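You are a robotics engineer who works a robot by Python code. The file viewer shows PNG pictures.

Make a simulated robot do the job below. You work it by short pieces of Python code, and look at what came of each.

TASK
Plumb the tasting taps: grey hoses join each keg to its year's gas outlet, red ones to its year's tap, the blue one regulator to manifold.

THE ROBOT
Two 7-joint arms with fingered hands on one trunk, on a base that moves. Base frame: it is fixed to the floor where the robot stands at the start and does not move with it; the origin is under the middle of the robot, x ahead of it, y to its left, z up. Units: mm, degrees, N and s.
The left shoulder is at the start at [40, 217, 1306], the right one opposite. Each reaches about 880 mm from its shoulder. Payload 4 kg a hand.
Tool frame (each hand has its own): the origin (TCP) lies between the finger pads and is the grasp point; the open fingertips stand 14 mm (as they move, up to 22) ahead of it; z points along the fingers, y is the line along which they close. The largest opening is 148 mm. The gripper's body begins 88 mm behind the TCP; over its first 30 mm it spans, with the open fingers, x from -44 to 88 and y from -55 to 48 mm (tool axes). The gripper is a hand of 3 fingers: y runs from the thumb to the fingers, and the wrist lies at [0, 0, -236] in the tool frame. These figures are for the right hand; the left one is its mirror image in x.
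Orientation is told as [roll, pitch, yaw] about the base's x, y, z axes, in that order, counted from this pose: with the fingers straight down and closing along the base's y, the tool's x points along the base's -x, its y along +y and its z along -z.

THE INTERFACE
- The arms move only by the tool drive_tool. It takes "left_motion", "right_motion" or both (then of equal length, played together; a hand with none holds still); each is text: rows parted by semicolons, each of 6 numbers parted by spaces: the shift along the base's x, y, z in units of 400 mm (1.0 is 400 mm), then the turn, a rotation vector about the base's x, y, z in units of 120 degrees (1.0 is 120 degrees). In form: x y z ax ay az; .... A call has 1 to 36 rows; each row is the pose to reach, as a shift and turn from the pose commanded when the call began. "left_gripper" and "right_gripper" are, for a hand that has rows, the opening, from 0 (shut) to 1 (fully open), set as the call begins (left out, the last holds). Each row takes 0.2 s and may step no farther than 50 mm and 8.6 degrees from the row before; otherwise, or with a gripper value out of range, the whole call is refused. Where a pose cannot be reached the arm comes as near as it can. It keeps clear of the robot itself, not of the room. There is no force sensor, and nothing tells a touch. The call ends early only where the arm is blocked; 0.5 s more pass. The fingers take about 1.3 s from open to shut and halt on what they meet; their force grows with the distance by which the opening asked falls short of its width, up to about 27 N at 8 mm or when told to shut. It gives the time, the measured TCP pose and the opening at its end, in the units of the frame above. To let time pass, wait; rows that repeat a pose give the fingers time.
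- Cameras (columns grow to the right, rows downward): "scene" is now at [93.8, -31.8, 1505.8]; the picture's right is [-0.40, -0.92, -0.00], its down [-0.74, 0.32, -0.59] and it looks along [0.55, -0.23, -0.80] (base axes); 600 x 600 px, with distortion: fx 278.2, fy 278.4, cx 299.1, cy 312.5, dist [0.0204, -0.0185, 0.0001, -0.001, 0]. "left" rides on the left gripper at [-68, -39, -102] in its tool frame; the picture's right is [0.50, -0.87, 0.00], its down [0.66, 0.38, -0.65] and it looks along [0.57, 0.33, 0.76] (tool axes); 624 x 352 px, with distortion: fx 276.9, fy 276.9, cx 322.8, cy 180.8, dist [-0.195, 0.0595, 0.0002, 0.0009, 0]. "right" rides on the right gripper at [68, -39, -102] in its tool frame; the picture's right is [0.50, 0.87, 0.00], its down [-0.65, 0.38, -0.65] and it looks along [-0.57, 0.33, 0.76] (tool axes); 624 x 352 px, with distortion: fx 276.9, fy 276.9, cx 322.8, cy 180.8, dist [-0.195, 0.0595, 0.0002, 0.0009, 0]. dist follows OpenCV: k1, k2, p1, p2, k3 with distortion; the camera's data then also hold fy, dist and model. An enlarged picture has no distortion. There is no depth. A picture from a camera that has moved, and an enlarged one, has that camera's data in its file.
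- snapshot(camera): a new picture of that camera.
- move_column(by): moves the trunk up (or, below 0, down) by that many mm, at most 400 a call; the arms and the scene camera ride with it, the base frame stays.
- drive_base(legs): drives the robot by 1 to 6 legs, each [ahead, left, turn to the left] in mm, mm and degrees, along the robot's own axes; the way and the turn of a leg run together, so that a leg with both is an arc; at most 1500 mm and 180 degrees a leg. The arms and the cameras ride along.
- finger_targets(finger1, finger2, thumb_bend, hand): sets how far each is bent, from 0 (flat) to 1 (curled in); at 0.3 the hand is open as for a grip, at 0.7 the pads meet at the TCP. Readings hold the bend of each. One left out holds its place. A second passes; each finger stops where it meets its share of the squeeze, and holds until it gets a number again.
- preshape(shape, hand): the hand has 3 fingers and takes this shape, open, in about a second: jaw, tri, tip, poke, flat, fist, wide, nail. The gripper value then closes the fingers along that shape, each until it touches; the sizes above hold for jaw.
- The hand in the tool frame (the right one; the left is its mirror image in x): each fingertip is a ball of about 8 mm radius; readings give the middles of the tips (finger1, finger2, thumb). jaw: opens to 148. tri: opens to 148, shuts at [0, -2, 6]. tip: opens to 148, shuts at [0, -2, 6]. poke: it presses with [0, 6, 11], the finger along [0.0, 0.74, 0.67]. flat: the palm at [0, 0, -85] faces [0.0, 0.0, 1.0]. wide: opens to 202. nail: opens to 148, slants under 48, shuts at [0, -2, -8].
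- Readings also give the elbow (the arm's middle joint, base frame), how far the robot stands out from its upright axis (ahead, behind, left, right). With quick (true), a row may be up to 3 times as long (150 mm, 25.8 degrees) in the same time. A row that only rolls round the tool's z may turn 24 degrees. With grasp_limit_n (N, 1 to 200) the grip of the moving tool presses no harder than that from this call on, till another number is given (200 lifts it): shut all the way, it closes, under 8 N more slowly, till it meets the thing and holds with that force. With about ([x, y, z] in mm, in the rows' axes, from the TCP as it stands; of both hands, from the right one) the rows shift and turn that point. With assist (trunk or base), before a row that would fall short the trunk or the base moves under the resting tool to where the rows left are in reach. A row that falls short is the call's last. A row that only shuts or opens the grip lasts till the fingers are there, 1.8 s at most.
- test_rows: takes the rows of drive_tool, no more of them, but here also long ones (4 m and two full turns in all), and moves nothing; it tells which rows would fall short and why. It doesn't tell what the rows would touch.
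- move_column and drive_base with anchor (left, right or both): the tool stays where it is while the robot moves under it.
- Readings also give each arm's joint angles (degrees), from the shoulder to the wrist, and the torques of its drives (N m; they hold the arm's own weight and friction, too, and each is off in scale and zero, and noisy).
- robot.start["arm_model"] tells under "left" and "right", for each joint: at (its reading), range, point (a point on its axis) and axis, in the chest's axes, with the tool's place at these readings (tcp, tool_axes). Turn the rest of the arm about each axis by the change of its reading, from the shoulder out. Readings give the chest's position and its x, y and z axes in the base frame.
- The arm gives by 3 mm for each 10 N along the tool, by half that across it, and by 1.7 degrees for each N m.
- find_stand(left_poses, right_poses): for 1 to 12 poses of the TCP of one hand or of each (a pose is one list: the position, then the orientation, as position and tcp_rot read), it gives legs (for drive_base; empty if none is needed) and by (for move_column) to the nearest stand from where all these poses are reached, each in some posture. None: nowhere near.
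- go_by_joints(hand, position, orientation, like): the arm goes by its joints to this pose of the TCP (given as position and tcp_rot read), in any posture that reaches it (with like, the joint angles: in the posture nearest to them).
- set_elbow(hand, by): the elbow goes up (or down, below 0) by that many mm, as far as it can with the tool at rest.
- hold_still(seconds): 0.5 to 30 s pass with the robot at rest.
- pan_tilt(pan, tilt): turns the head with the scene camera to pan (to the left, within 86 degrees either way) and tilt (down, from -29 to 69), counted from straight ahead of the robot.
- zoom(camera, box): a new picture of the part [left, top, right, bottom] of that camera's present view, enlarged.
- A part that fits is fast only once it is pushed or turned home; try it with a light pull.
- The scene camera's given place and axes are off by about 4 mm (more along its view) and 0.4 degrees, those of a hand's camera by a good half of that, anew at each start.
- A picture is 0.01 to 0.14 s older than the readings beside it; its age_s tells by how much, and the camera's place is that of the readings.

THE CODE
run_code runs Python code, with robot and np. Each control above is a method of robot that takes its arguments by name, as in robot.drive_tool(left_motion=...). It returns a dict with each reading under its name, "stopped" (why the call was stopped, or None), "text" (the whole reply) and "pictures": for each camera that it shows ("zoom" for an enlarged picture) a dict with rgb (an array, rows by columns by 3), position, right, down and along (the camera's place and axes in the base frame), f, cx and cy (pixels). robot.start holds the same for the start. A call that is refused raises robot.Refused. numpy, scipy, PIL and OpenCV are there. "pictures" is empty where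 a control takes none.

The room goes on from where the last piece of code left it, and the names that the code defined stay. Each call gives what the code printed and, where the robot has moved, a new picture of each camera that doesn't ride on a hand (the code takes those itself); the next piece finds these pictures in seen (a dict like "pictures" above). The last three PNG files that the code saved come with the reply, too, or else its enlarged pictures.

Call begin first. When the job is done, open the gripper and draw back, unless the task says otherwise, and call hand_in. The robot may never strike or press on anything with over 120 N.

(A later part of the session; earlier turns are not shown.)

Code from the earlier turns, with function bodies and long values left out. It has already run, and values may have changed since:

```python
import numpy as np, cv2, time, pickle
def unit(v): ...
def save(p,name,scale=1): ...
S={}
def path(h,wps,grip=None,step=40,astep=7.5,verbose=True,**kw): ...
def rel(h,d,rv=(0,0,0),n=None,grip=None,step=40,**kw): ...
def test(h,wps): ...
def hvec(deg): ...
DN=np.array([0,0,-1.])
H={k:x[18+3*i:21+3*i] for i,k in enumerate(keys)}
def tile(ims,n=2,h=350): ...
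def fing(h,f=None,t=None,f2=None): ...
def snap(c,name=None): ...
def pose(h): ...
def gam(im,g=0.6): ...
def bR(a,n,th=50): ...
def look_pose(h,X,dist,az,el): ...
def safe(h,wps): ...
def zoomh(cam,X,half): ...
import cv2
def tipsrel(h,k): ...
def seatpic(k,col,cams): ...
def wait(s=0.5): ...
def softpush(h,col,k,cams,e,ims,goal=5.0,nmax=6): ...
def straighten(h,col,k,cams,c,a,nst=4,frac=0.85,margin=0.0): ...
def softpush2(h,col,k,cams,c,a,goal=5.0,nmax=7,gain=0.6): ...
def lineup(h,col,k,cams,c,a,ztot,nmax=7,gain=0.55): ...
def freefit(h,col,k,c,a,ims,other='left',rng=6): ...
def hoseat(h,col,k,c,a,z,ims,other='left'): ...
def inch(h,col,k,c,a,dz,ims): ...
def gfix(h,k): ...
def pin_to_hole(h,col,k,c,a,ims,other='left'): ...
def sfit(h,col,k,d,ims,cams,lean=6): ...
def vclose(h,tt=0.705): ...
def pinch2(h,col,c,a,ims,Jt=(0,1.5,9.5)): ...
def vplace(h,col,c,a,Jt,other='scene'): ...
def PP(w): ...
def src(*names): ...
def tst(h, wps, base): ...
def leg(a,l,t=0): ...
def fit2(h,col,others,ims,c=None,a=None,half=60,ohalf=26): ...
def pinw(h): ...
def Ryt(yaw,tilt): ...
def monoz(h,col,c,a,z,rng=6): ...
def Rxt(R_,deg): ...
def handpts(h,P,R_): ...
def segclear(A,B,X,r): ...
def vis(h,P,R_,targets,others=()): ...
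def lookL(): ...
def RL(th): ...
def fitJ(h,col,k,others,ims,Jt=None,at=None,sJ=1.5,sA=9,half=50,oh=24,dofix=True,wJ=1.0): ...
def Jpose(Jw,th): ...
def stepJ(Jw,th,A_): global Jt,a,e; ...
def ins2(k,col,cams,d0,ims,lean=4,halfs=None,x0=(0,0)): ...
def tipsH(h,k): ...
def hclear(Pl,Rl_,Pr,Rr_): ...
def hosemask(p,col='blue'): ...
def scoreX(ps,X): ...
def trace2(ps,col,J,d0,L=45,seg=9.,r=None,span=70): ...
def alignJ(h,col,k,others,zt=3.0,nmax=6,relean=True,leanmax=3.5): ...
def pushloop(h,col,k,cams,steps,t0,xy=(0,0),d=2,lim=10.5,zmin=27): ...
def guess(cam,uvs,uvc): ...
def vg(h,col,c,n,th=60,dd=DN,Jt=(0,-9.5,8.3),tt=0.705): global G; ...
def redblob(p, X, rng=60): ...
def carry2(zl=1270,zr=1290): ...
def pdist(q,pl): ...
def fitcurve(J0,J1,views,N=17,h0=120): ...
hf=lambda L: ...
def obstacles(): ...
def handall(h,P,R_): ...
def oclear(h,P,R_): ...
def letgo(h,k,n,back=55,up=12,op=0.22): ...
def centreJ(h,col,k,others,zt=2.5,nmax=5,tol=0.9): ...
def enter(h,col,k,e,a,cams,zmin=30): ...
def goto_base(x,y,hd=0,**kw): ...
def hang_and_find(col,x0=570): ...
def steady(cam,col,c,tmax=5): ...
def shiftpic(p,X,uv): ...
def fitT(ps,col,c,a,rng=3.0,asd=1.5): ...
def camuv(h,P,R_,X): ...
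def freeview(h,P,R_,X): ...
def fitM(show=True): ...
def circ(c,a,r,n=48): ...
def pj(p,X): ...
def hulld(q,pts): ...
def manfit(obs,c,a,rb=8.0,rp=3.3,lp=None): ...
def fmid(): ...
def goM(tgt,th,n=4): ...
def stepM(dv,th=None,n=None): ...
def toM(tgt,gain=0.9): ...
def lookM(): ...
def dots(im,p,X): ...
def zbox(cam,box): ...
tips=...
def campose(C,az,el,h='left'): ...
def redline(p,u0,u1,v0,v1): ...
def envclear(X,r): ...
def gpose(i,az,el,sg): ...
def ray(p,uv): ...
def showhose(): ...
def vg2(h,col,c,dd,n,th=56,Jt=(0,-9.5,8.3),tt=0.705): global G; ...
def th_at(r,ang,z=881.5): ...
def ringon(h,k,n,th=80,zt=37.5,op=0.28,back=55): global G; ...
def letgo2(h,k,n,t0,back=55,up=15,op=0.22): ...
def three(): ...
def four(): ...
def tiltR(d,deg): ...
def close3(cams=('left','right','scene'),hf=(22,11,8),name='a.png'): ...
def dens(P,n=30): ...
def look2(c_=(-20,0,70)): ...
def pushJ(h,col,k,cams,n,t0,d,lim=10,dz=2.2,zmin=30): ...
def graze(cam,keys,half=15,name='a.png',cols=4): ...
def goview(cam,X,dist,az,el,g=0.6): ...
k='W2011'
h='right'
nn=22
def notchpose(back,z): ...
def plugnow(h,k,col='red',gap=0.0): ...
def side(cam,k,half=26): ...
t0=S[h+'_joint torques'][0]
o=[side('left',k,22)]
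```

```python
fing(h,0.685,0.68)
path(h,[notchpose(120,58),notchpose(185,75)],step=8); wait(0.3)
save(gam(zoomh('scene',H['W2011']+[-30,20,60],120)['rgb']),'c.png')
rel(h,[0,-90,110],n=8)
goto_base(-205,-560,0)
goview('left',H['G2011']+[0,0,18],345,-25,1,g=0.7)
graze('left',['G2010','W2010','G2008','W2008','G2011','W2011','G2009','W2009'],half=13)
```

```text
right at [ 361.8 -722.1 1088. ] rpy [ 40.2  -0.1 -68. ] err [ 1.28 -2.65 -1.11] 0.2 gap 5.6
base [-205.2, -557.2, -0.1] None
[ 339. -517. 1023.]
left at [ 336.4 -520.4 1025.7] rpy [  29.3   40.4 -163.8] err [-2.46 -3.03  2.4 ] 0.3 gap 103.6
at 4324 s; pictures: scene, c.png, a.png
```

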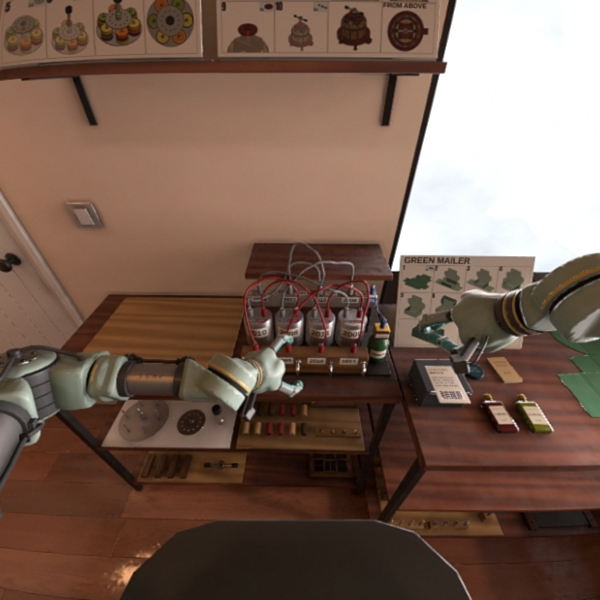

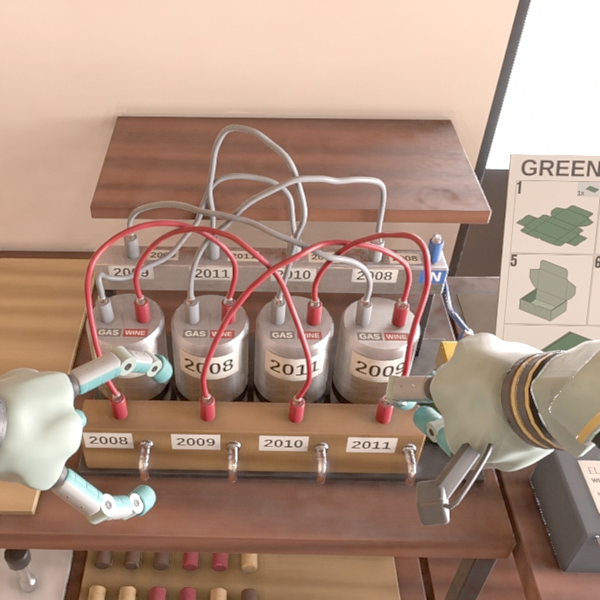

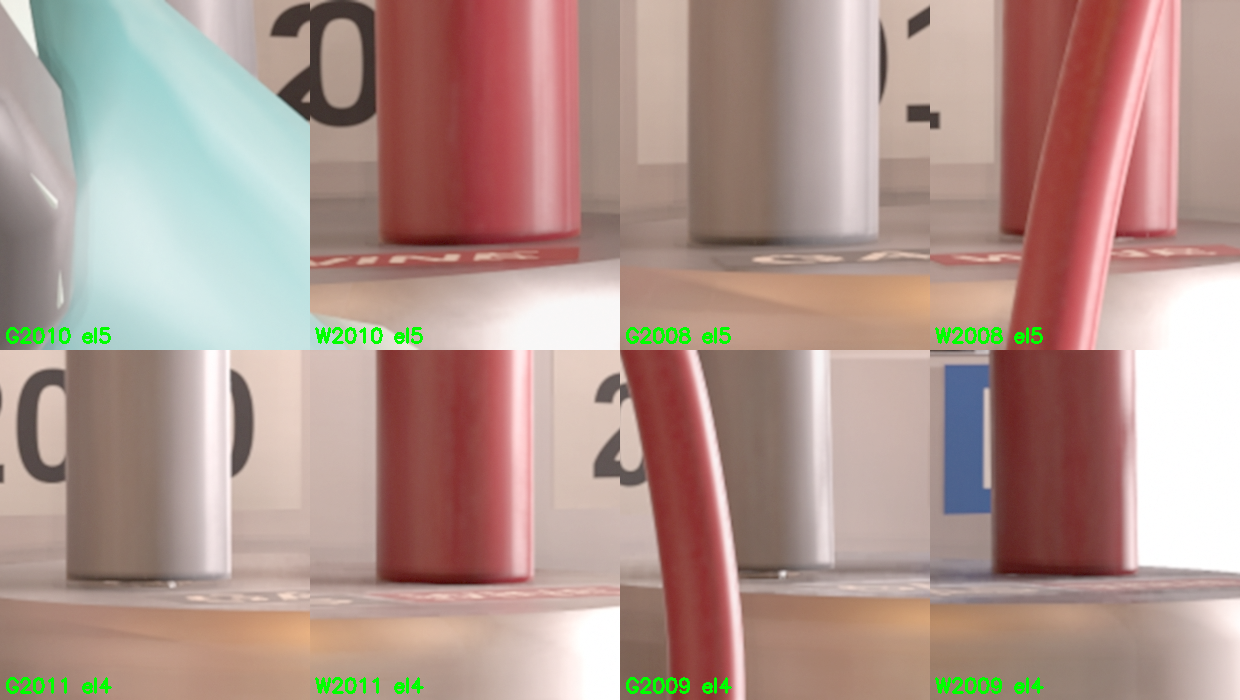

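```python
goview('left',H['W2011']+[0,0,14],335,-18,-0.5,g=0.7)
graze('left',['G2008','W2008','G2011','W2011','G2009','W2009'],half=10,cols=3)
p=zoomh('left',H['G2009']+[0,0,8],10); print(np.linalg.norm(p['position']-H['G2009'])/p['f'],'mm/px')
save(cv2.resize(cv2.rotate(gam(snap('left')['rgb']),cv2.ROTATE_180),None,fx=2,fy=2),'b.png')
```

```text
[ 338. -585. 1014.]
left at [ 335.7 -583.2 1011.2] rpy [  30.2   41.4 -156.7] err [-2.26  2.05 -2.46] 0.3 gap 103.6
0.09951869202136711 mm/px
at 4326 s; pictures: scene, a.png, b.png
```

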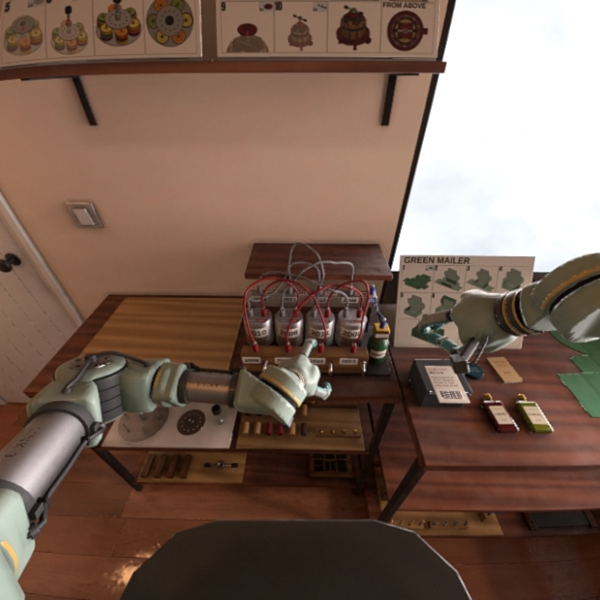

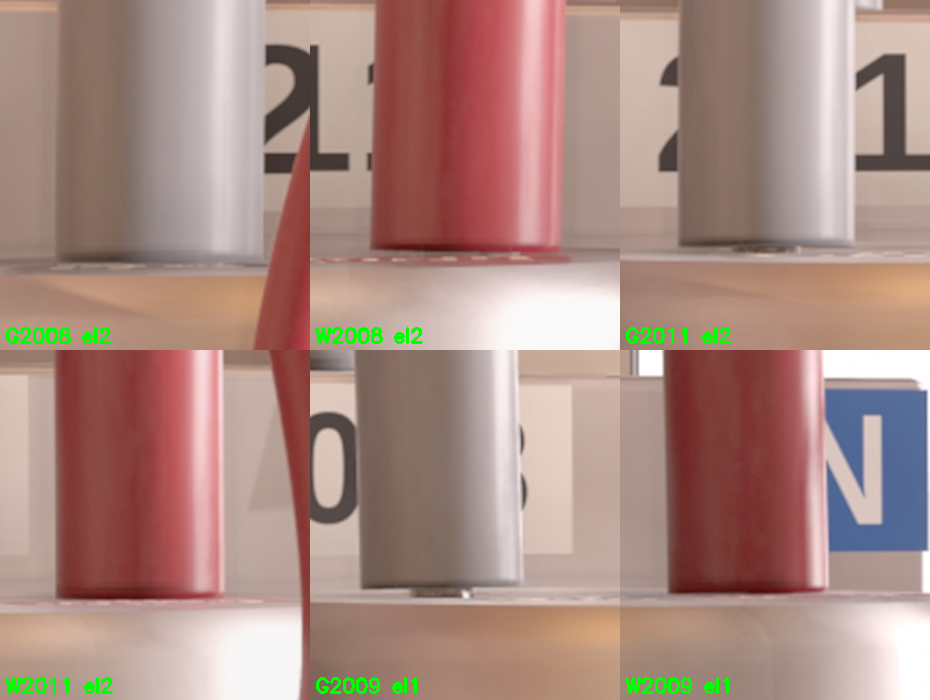

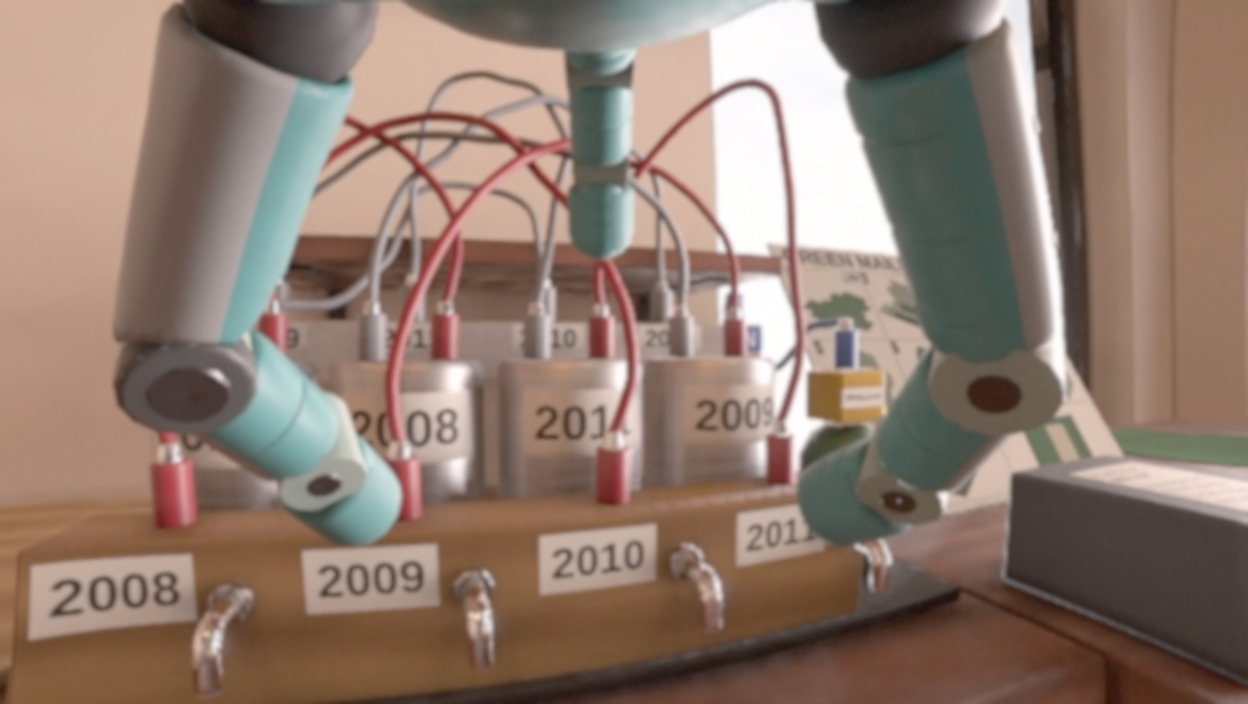

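```python
k='G2009'; h='left'; nn=-13; Rq=bR(DN,hvec(nn),30); G=np.array([0,7.,6.])
wp=[notchpose(190,60)]; print(test('left',wp+[notchpose(110,42),notchpose(0,25)])[:300])
path('left',wp,grip=0.4,step=15,astep=5)
lp=look_pose('right',H[k]+[0,0,24],345,55,2); print(lp[0],test('right',[lp])[:400])
for t in (0.8,0.9,1.0):
    fing('left',0.6,t); print(t,tips('left').ravel())
save(gam(zoomh('scene',pose('left')[0]+[-20,0,0],60)['rgb']),'c.png'); save(gam(snap('left')['rgb']),'a.png')
```

```text
every row is in reach
left fingertips at the last pose, as now bent (base frame): [[532.0, -756.0, 1056.0], [555.0, -656.0, 1056.0], [499.0, -697.0, 978.0]]
left at [ 338.6 -659.3 1070.3] rpy [  60.1   -0.2 -102.9] err [-1.19 -0.74  4.73] 0.2 gap 59.2
[ 408.98 -880.93 1033.12] every row is in reach
right fingertips at the last pose, as now bent (base frame): [[401.0, -872.0, 1026.0], [416.0, -868.0, 1039.0], [418.0, -884.0, 1026.0]]
0.8 [-22.7  12.9   6.2  23.4  12.7   5.7   0.3   9.4  -6. ]
0.9 [-22.7  12.9   6.2  23.4  12.7   5.7  -0.4  21.2 -24.3]
1.0 [-22.7  12.9   6.2  23.4  12.7   5.7   0.2  29.4 -37.8]
at 4333 s; pictures: scene, c.png, a.png
```

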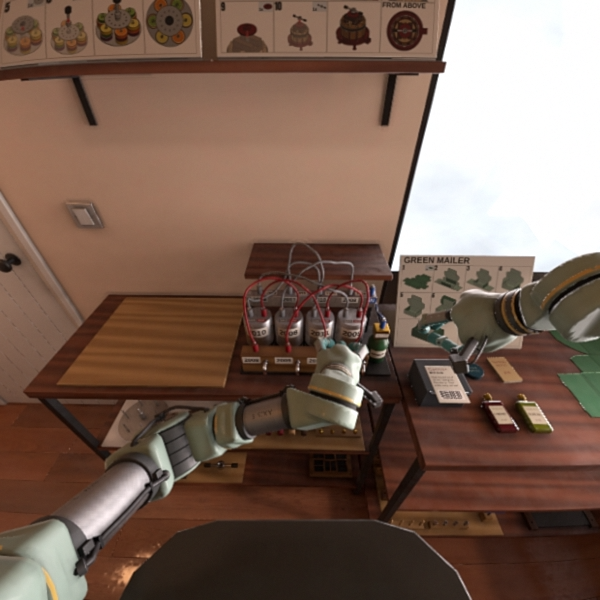

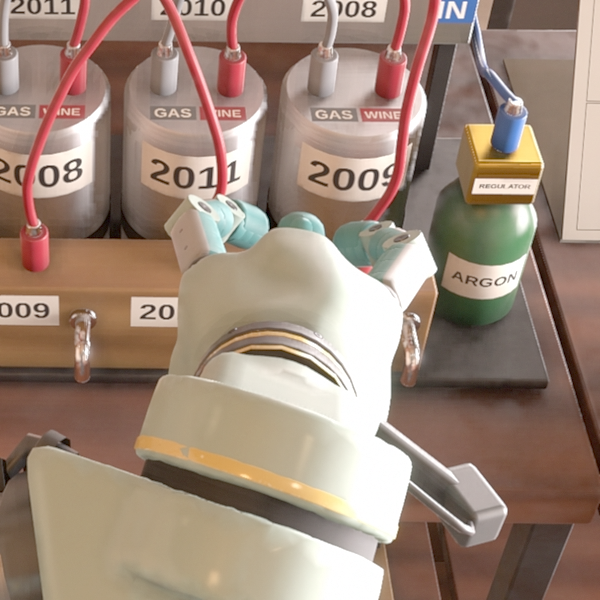

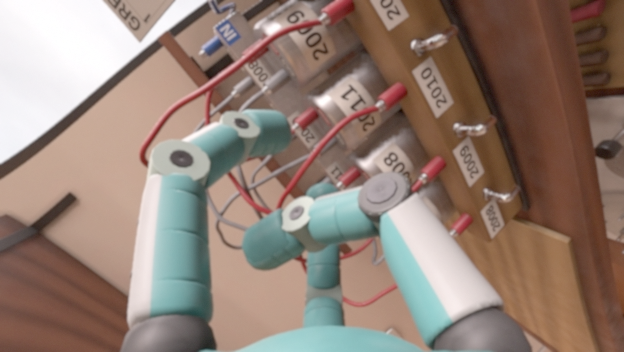

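```python
lp=look_pose('right',H[k]+[0,0,24],355,55,2); wp=[(lp[0]+[-30,-20,70],lp[1]),lp]; safe('right',wp); path('right',wp,grip=0.6,step=15,astep=5)
fing('left',0.645,1.0); print(tips('left').ravel())
G=np.array([0,7.,6.]); path('left',[notchpose(120,42),notchpose(45,38)],step=7); wait(0.6)
T,im=plugnow(h,k,'grey',gap=0.9); save(tile([im,side('right',k,45)]),'a.png'); save(gam(zoomh('scene',H[k]+[-30,0,40],90)['rgb']),'c.png')
```

```text
right at [ 403.8 -886.6 1034.4] rpy [ 28.3 -39.7  14.9] err [0.55 2.51 0.93] 0.3 gap 88.8
[-16.4   8.5   5.5  17.1   8.6   5.7   0.2  29.4 -37.8]
left at [ 480.9 -689.6 1042.4] rpy [  60.     0.  -102.7] err [-0.17  1.58 -1.17] 0.3 gap 36.1
fit [-0.6  1.4 -3.6] [-1.   1.3 -3.5] [22.2] tips(n,l,z) [[-44.2, -16.5, 41.8], [-44.0, 17.0, 41.8], [-71.3, 0.1, 81.5]] tq [16.58, -3.85, 5.78, 6.39]
at 4347 s; pictures: scene, a.png, c.png
```

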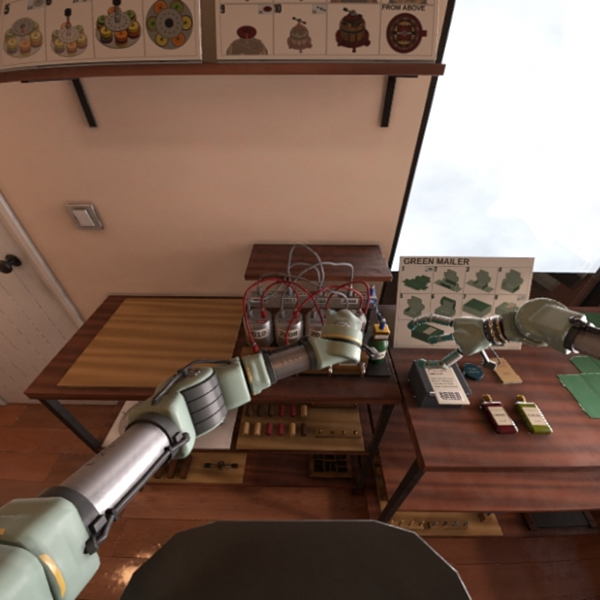

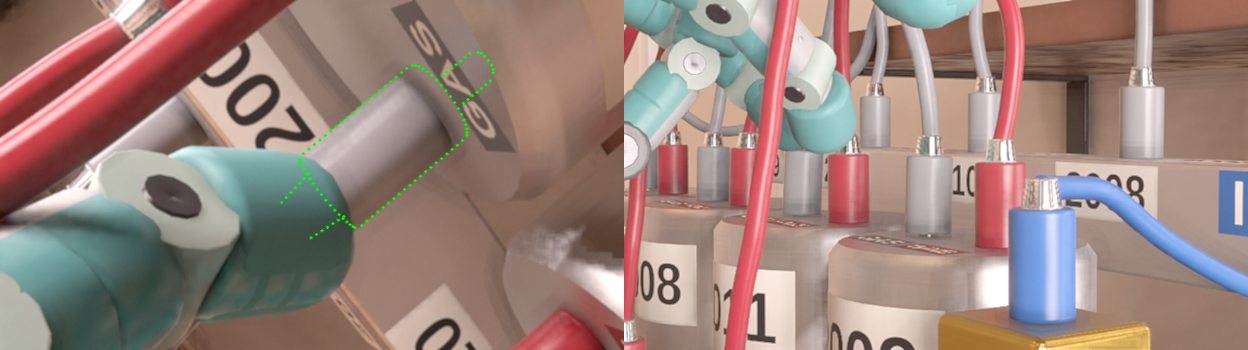

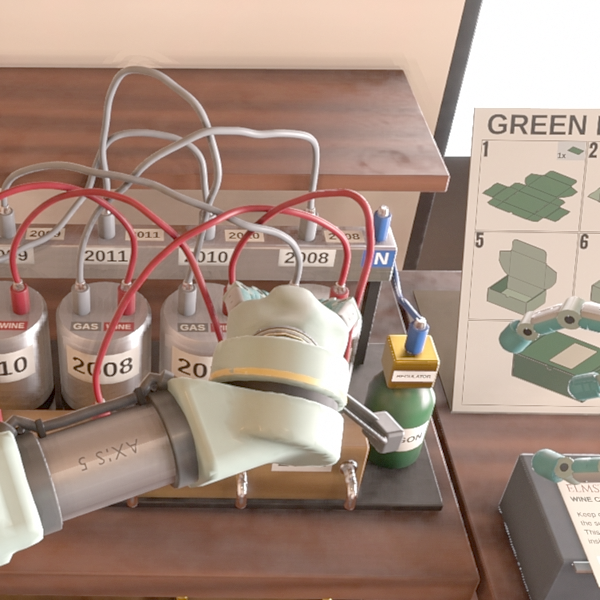

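```python
rel(h,25*hvec(nn),n=5); wait(0.4); o=[side('right',k,45)]
rel(h,19*hvec(nn)+[0,0,-1.0],n=5); wait(0.6); P,R_=pose(h); T=P+tips(h)@R_.T-H[k]; print(np.c_[T@hvec(nn),T@hvec(nn+90),T[:,2]].round(1).tolist())
o+=[side('right',k,30),gam(zoomh(h,H[k]+[0,0,24],45)['rgb']),gam(snap(h)['rgb'])[:350]]; save(tile(o),'a.png'); save(gam(zoomh('scene',H[k]+[-10,0,40],70)['rgb']),'c.png')
```

```text
[[-0.3, -16.5, 37.2], [-0.1, 17.0, 37.2], [-27.3, 0.0, 76.9]]
at 4351 s; pictures: scene, a.png, c.png
```

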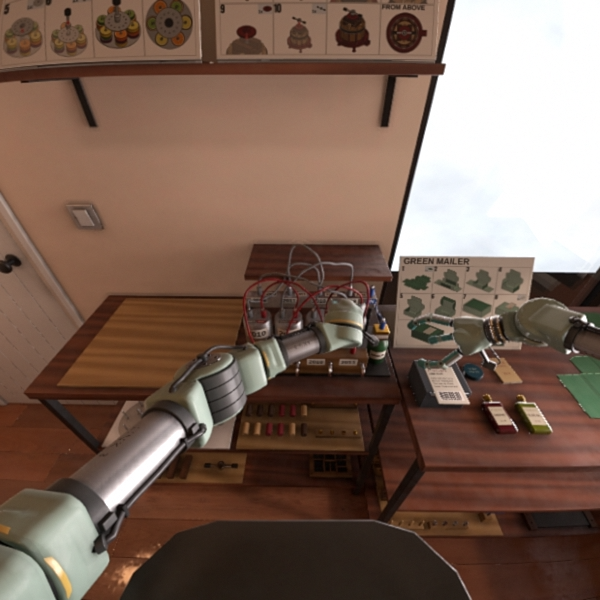

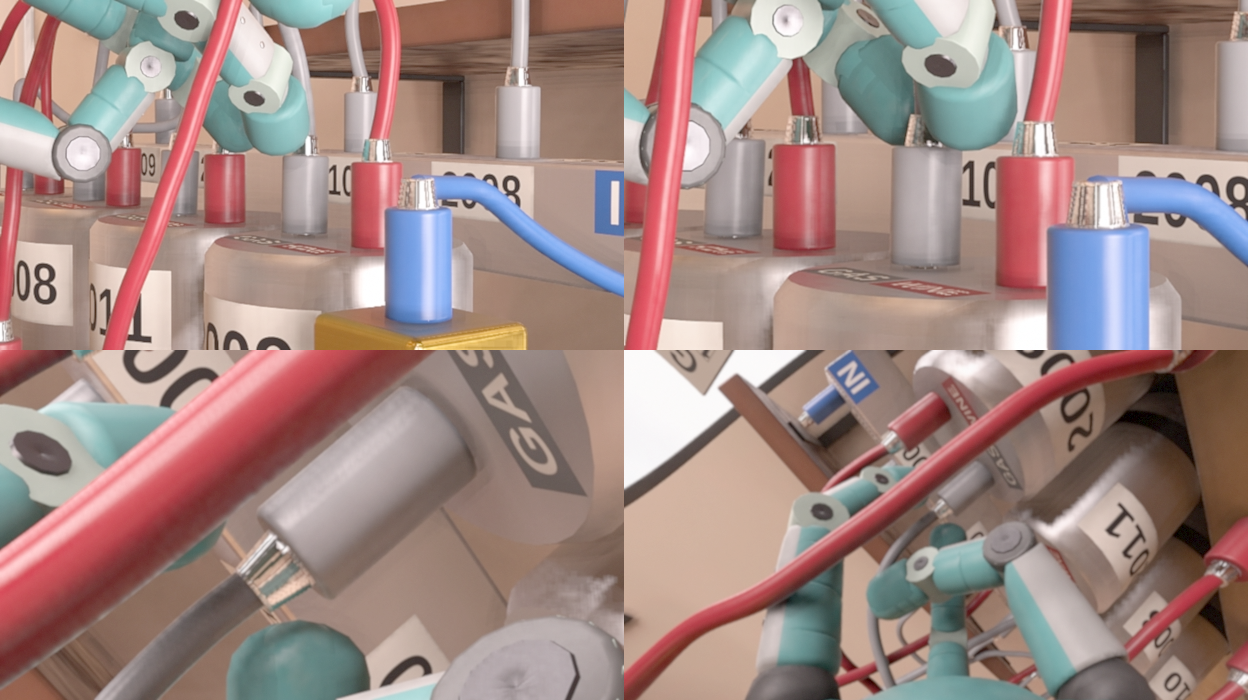

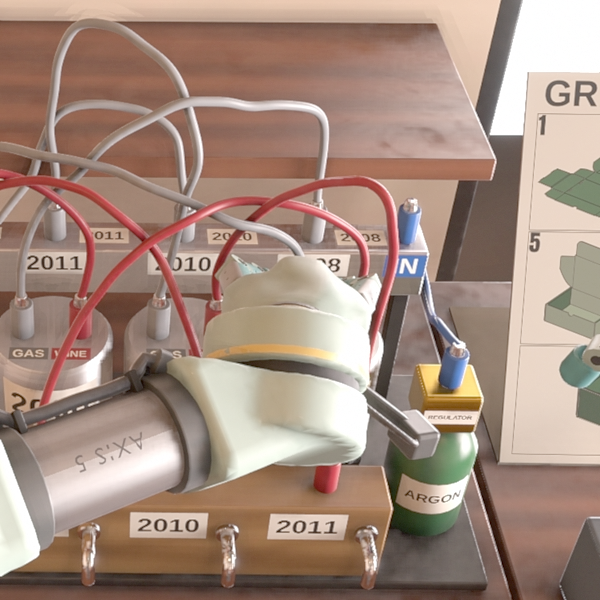

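```python
rel(h,0.8*hvec(nn)+[0,0,-1.5],n=2); wait(0.3); t0=S[h+'_joint torques'][0]
fing(h,0.68,None); fing(h,0.712,None); wait(0.3)
def rep():
    P,R_=pose(h); T=P+tips(h)@R_.T-H[k]; dt=t0-S[h+'_joint torques'][0]
    print(np.c_[T@hvec(nn),T@hvec(nn+90),T[:,2]].round(1)[:2].tolist(),'dtq %.1f'%dt,tips(h).ravel()[:6]); return dt
rep(); o=[side('right',k,20)]
for i in range(3):
    rel(h,[0,0,-2.0]-0.5*hvec(nn),n=3); wait(0.6); dt=rep(); o.append(side('right',k,20))
    if dt>7: break
save(tile(o),'a.png'); save(gam(zoomh(h,H[k]+[0,0,24],45)['rgb']),'b.png')
```

```text
[[-0.6, -8.0, 32.9], [-0.4, 7.1, 34.1]] dtq 3.0 [-7.7  3.1  7.3  7.4  4.2  6.9]
[[-3.8, -8.6, 34.0], [-2.7, 7.0, 34.1]] dtq 5.8 [-6.7  3.2  3.9  8.9  3.8  4.9]
[[-2.2, -8.4, 33.2], [-1.9, 6.7, 33.4]] dtq 7.6 [-6.5  3.4  7.3  8.6  3.7  7.5]
at 4360 s; pictures: scene, a.png, b.png
```

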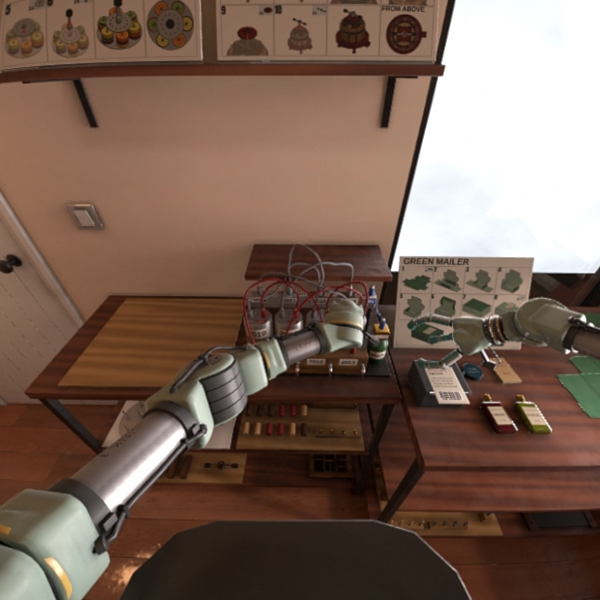

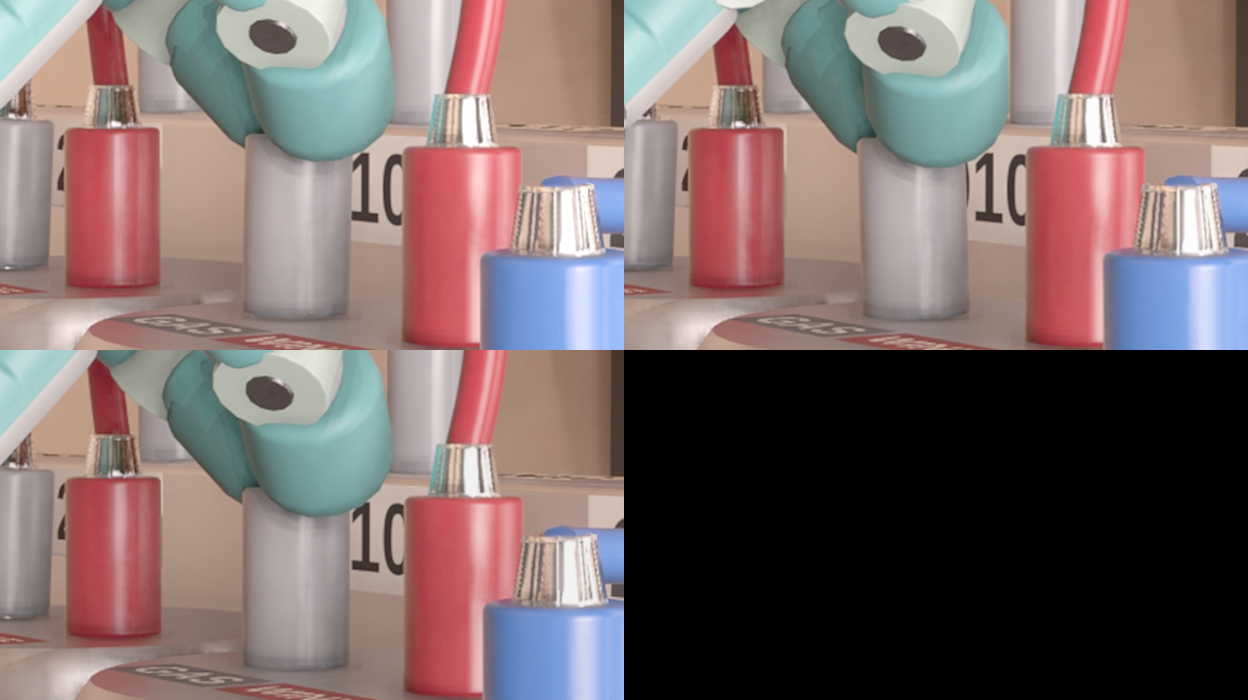

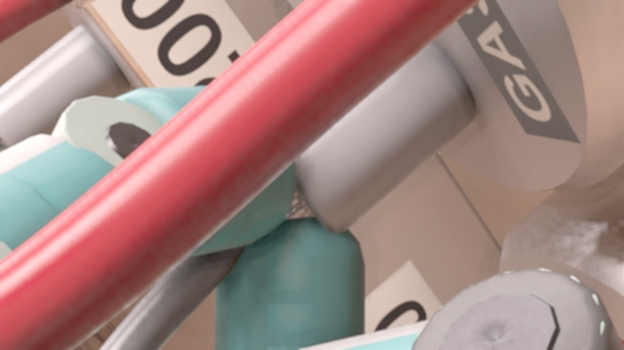

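```python
rel(h,[0,0,2.5]+0.6*hvec(nn),n=2); wait(0.4); fing(h,0.645,None); wait(0.3); rel(h,[0,0,3],n=2)
rel(h,-45*hvec(nn),n=7); rel(h,-80*hvec(nn)+[0,0,4],n=10); rel(h,-50*hvec(nn)+[0,0,12],n=5); wait(0.5)
graze('right',['G2009','W2009','G2011','W2011','W2008','REG'],half=11,cols=3)
save(gam(zoomh('scene',H['G2011']+[-30,0,50],110)['rgb']),'c.png'); save(cv2.resize(cv2.rotate(gam(snap('right')['rgb']),cv2.ROTATE_180),None,fx=2,fy=2),'b.png')
```

```text
at 4371 s; pictures: scene, a.png, c.png, b.png
```

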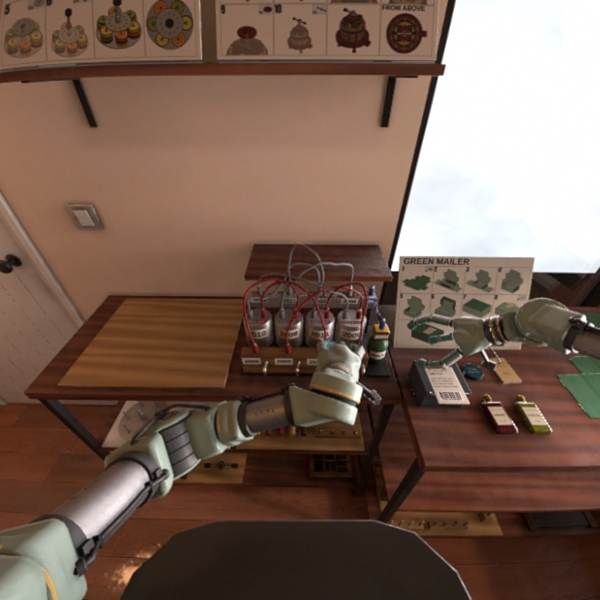

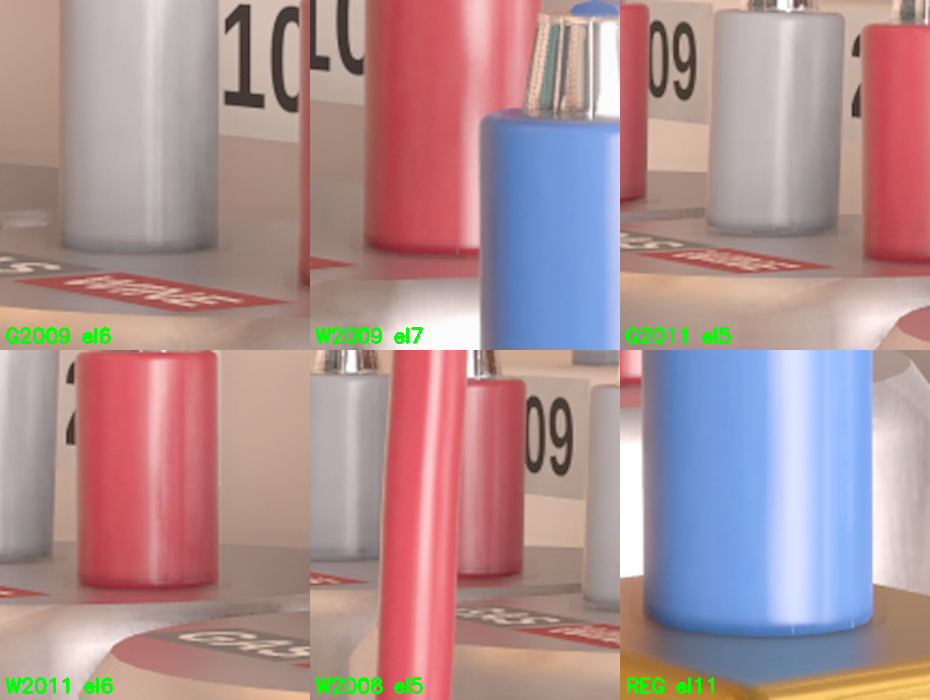

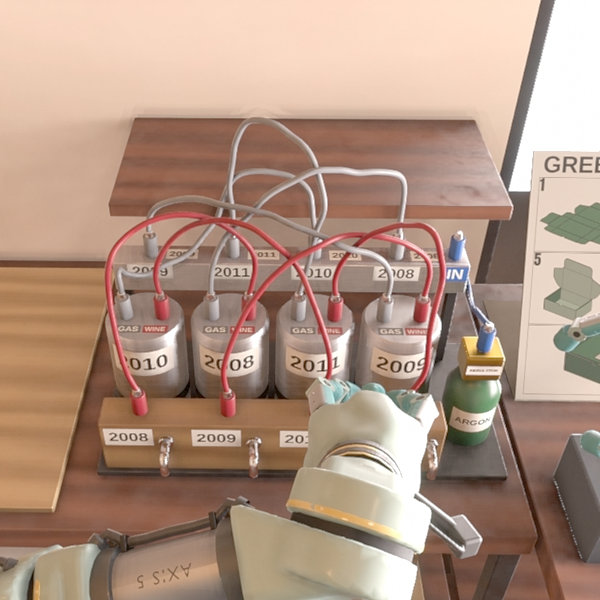

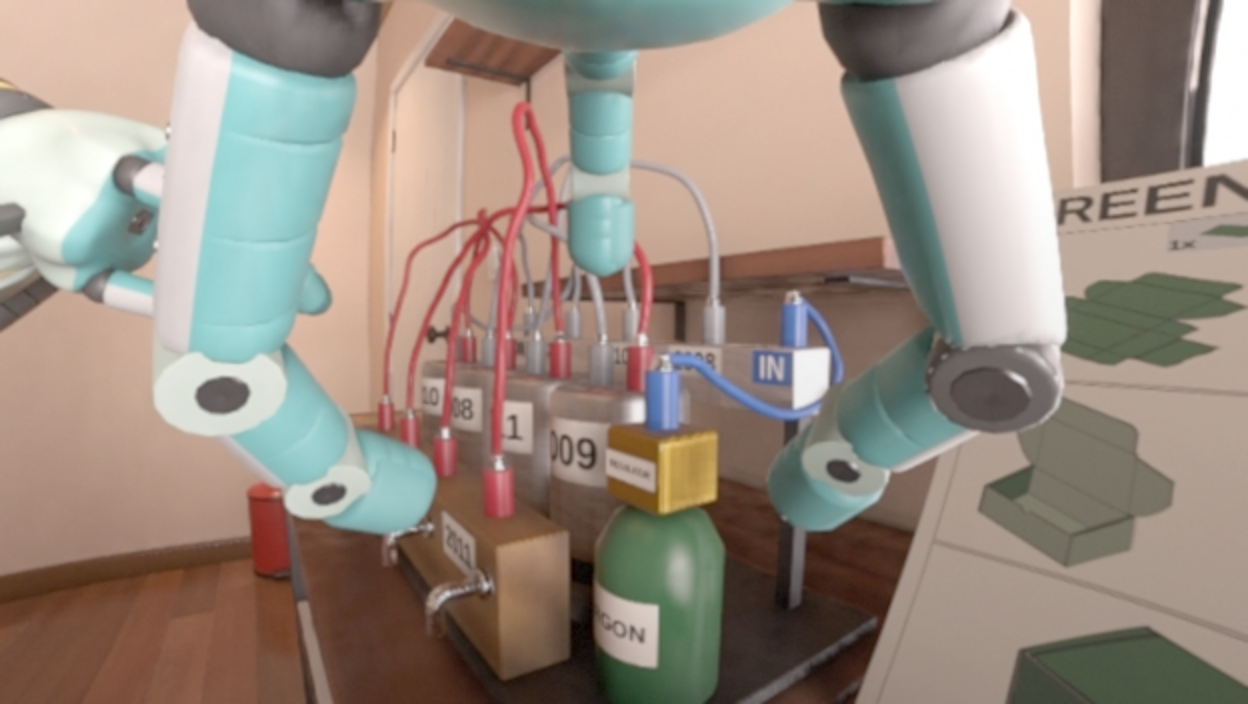

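```python
rel('left',[-35,85,0],n=8); wait(0.5)
VA=snap('left'); VB=zoomh('right',H['G2011']+[-50,0,50],85); Z=zoomh('scene',H['G2011']+[-40,20,40],75)
save(cv2.resize(gam(VA['rgb']),None,fx=2,fy=2),'a.png'); save(cv2.resize(gam(VB['rgb']),None,fx=2,fy=2),'b.png'); save(gam(Z['rgb']),'c.png'); print(pose('left')[0])
```

```text
[ 317.34 -576.11 1057.24]
at 4374 s; pictures: scene, a.png, b.png, c.png
```

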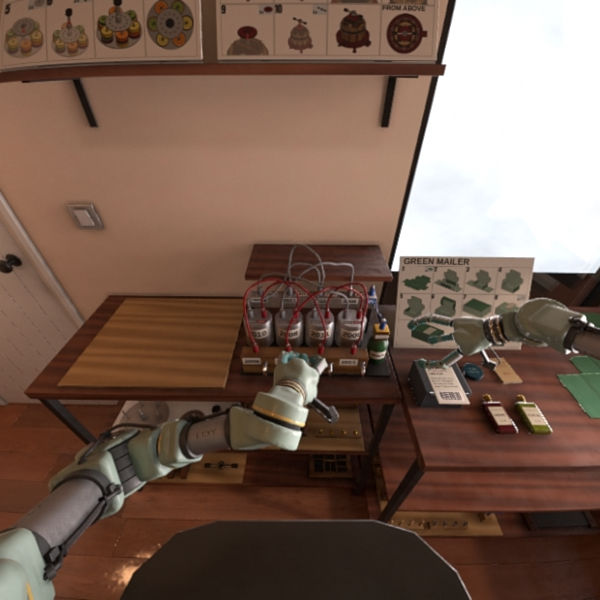

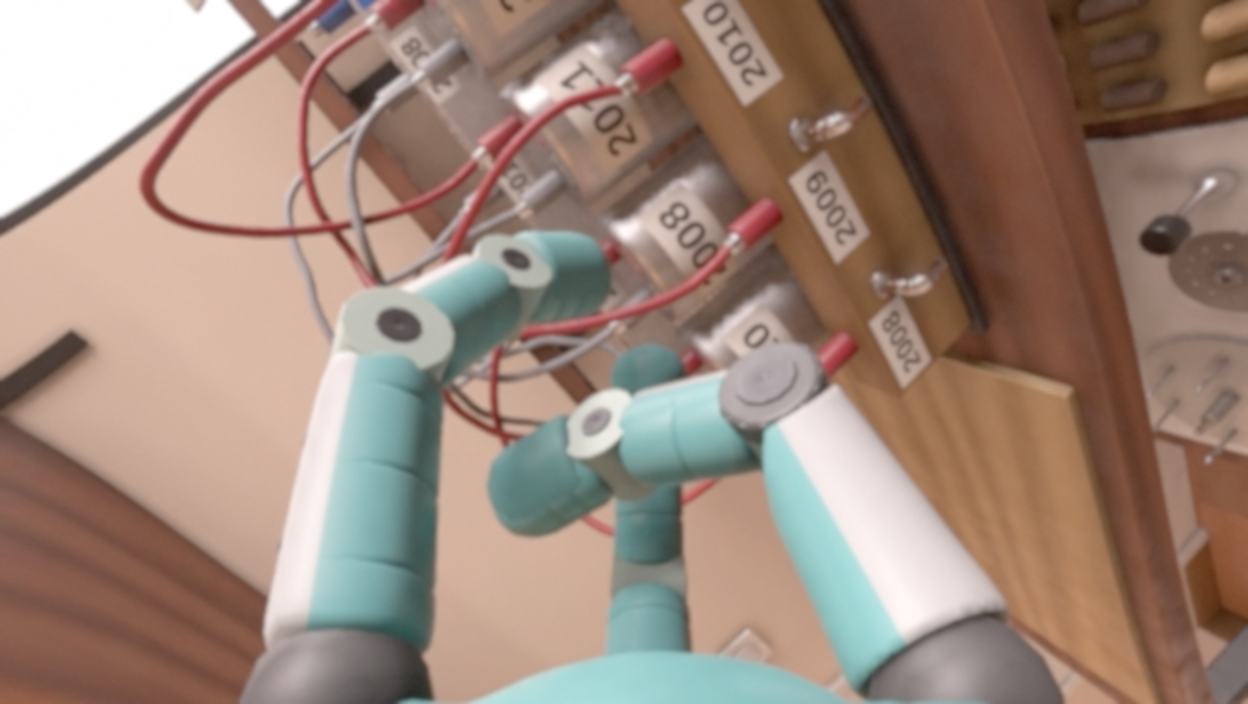

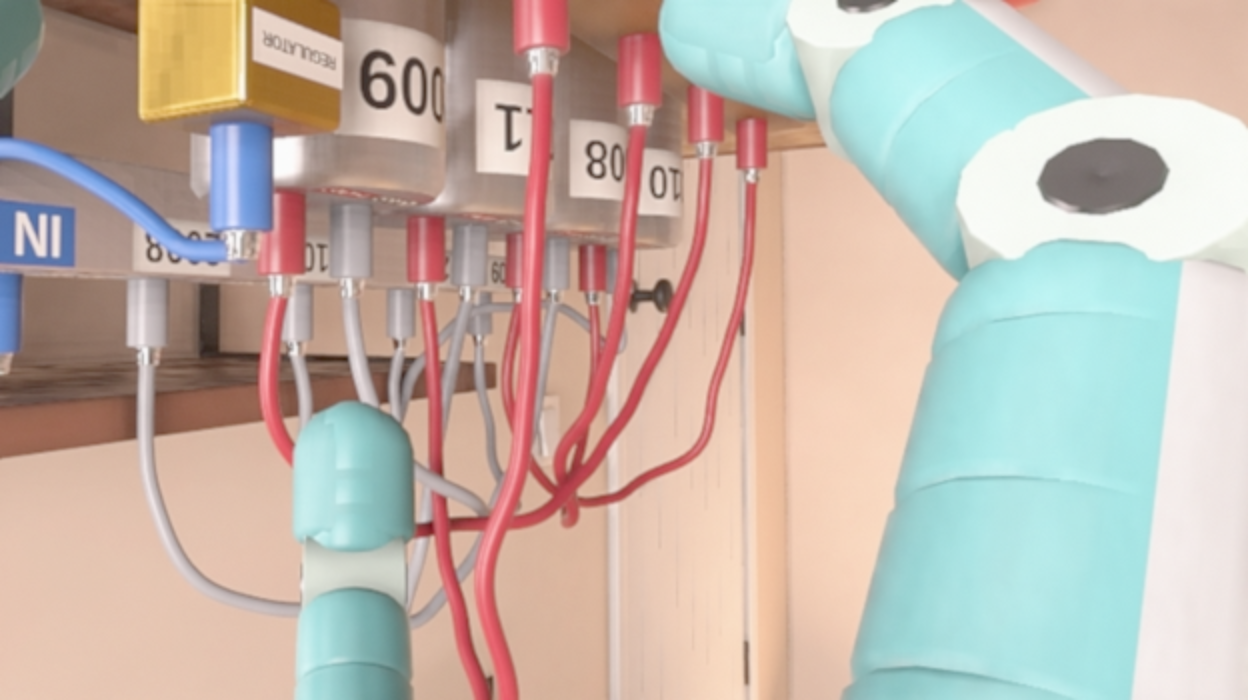

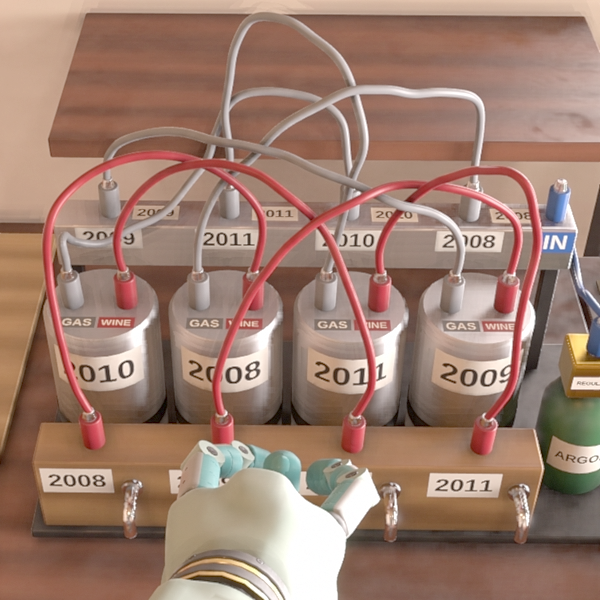

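```python
def tri_curve(pa,A,pb,B,rng):
    Bd=dens(np.array(B,float)); out=[]
    for uv in np.array(A,float):
        dd=unit(pa['along']+(uv[0]-pa['cx'])/pa['f']*pa['right']+(uv[1]-pa['cy'])/pa['f']*pa['down']); X=pa['position']+np.outer(np.arange(*rng,1.),dd)
        d1=np.min(np.linalg.norm(pj(pb,X)[:,None]-Bd[None],axis=2),1); i=d1.argmin(); out.append(X[i]); print(X[i].round(0),round(d1[i],1),end='; ')
    print(); return np.array(out)
A10=np.array([(638,130),(630,240),(615,340),(595,410),(565,452)])/2; S10=[(353,415),(368,395),(372,360),(362,305),(340,245),(318,215),(285,185),(245,166)]
A09=np.array([(706,160),(700,240),(672,330),(630,410),(590,470),(550,510),(480,524),(420,530)])/2; S09=[(223,412),(218,380),(228,335),(255,285),(290,245),(325,215),(375,192),(425,185),(470,193),(500,215)]
L10=tri_curve(VB,A10,Z,S10,(300,520)); L09=tri_curve(VB,A09,Z,S09,(300,560))
```

```text
[ 455. -629.  980.] 0.6; [ 455. -638. 1021.] 0.6; [ 464. -631. 1058.] 0.4; [ 475. -622. 1085.] 0.1; [ 492. -612. 1104.] 0.6; 
[ 456. -534.  979.] 0.4; [ 460. -533. 1015.] 0.2; [ 469. -545. 1056.] 0.7; [ 480. -568. 1090.] 0.9; [ 489. -592. 1114.] 0.6; [ 497. -615. 1127.] 0.2; [ 513. -646. 1130.] 0.1; [ 520. -679. 1127.] 0.7;
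at 4374 s; pictures: none, as the robot has not moved
```

```python
k='G2011'; h='left'; nn=-13; Rq=bR(DN,hvec(nn),16); G=np.array([0,7.,6.])
fing(h,0.69,1.0)
wp=[notchpose(170,40),notchpose(100,37),notchpose(45,37)]; safe(h,wp+[notchpose(0,27)])
path(h,wp[:1],step=12,astep=4); path(h,wp[1:],step=6); wait(0.6)
def views(k,hf=55):
    P,R_=pose(h); T=P+tips(h)@R_.T-H[k]; print(np.c_[T@hvec(nn),T@hvec(nn+90),T[:,2]].round(1)[:2].tolist(),S[h+'_joint torques'][:4])
    save(tile([side('right',k,hf),gam(snap(h)['rgb'])[:350]]),'a.png'); save(gam(zoomh('scene',H[k]+[-30,10,45],75)['rgb']),'c.png')
views(k,70)
```

```text
left at [ 365.  -571.5 1042.4] rpy [  73.7    0.2 -103. ] err [ 2.73 -2.44 -1.12] 0.4 gap 37.8
left at [ 484.1 -596.8 1040. ] rpy [  74.2   -0.1 -103. ] err [ 0.03  0.38 -0.52] 0.2 gap 37.7
[[-48.1, -7.1, 34.4], [-48.0, 10.6, 34.7]] [15.87, -2.31, 6.06, 6.59]
at 4382 s; pictures: scene, a.png, c.png
```

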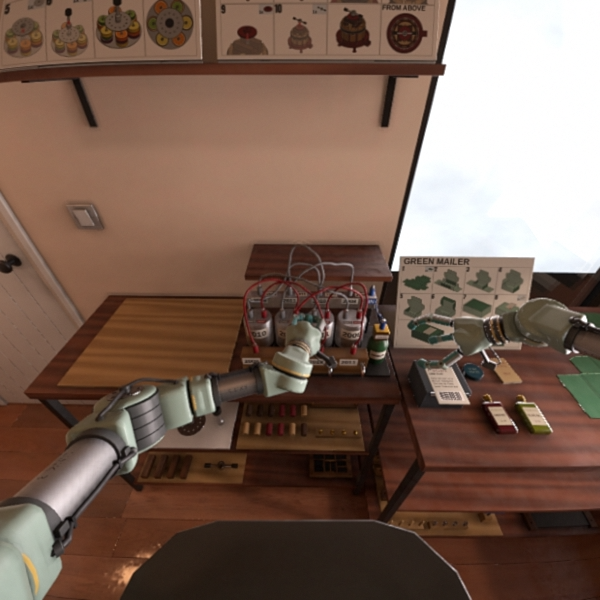

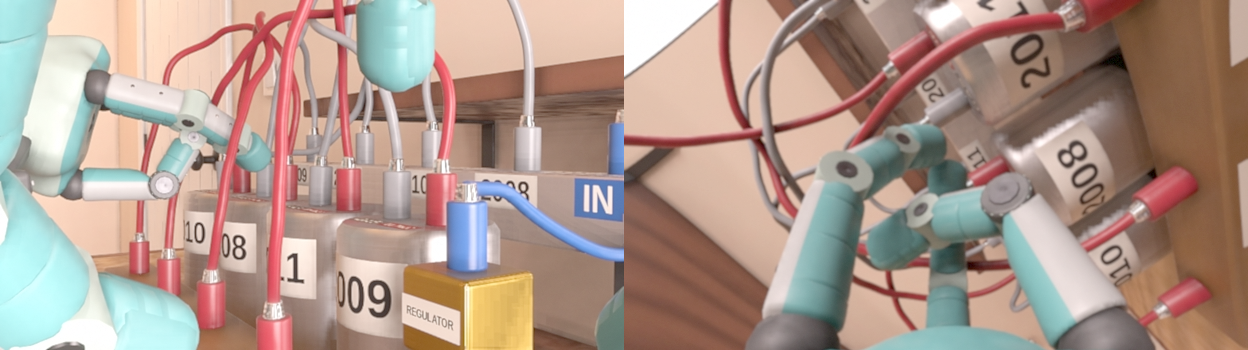

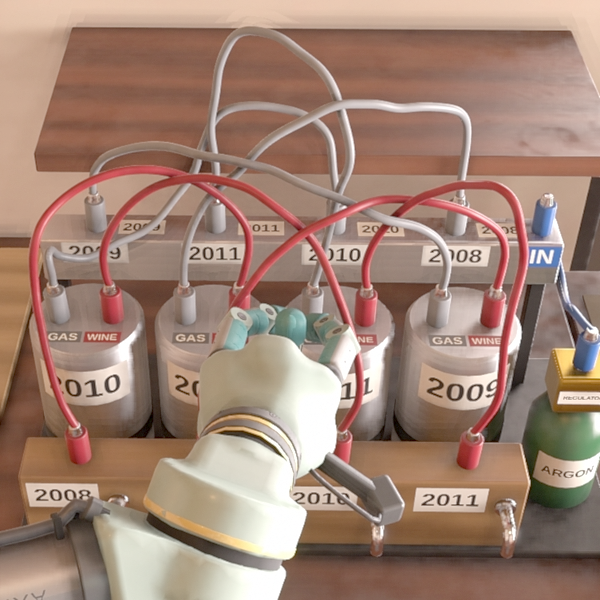

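```python
rel(h,26*hvec(nn)-1.2*hvec(nn+90)+[0,0,2.5],n=7); wait(0.6); views(k,70)
```

```text
[[-20.5, -8.1, 37.1], [-21.1, 8.4, 37.6]] [17.55, -2.54, 6.63, 5.78]
at 4385 s; pictures: scene, a.png, c.png
```

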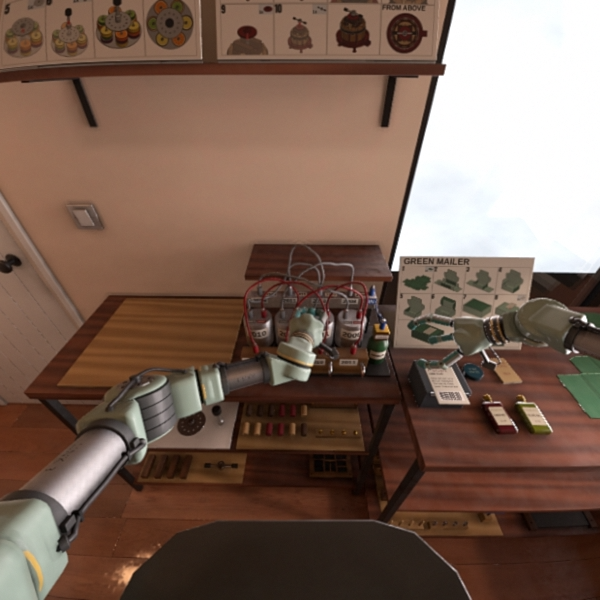

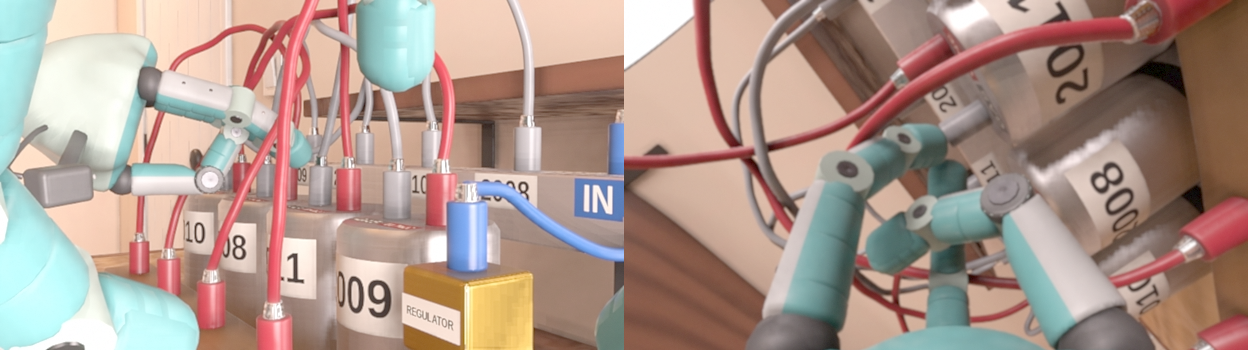

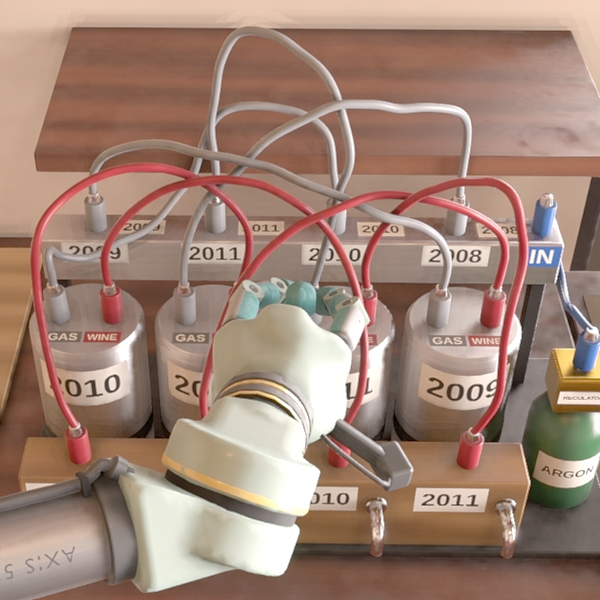

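```python
fing(h,0.668,None); rel(h,20*hvec(nn)+[0,0,-1.5],n=7); wait(0.6); views(k,45); save(gam(zoomh(h,H[k]+[0,0,24],45)['rgb']),'b.png')
```

```text
[[-0.7, -12.3, 37.6], [-1.7, 14.0, 36.5]] [18.16, -1.42, 6.6, 5.63]
at 4389 s; pictures: scene, a.png, c.png, b.png
```

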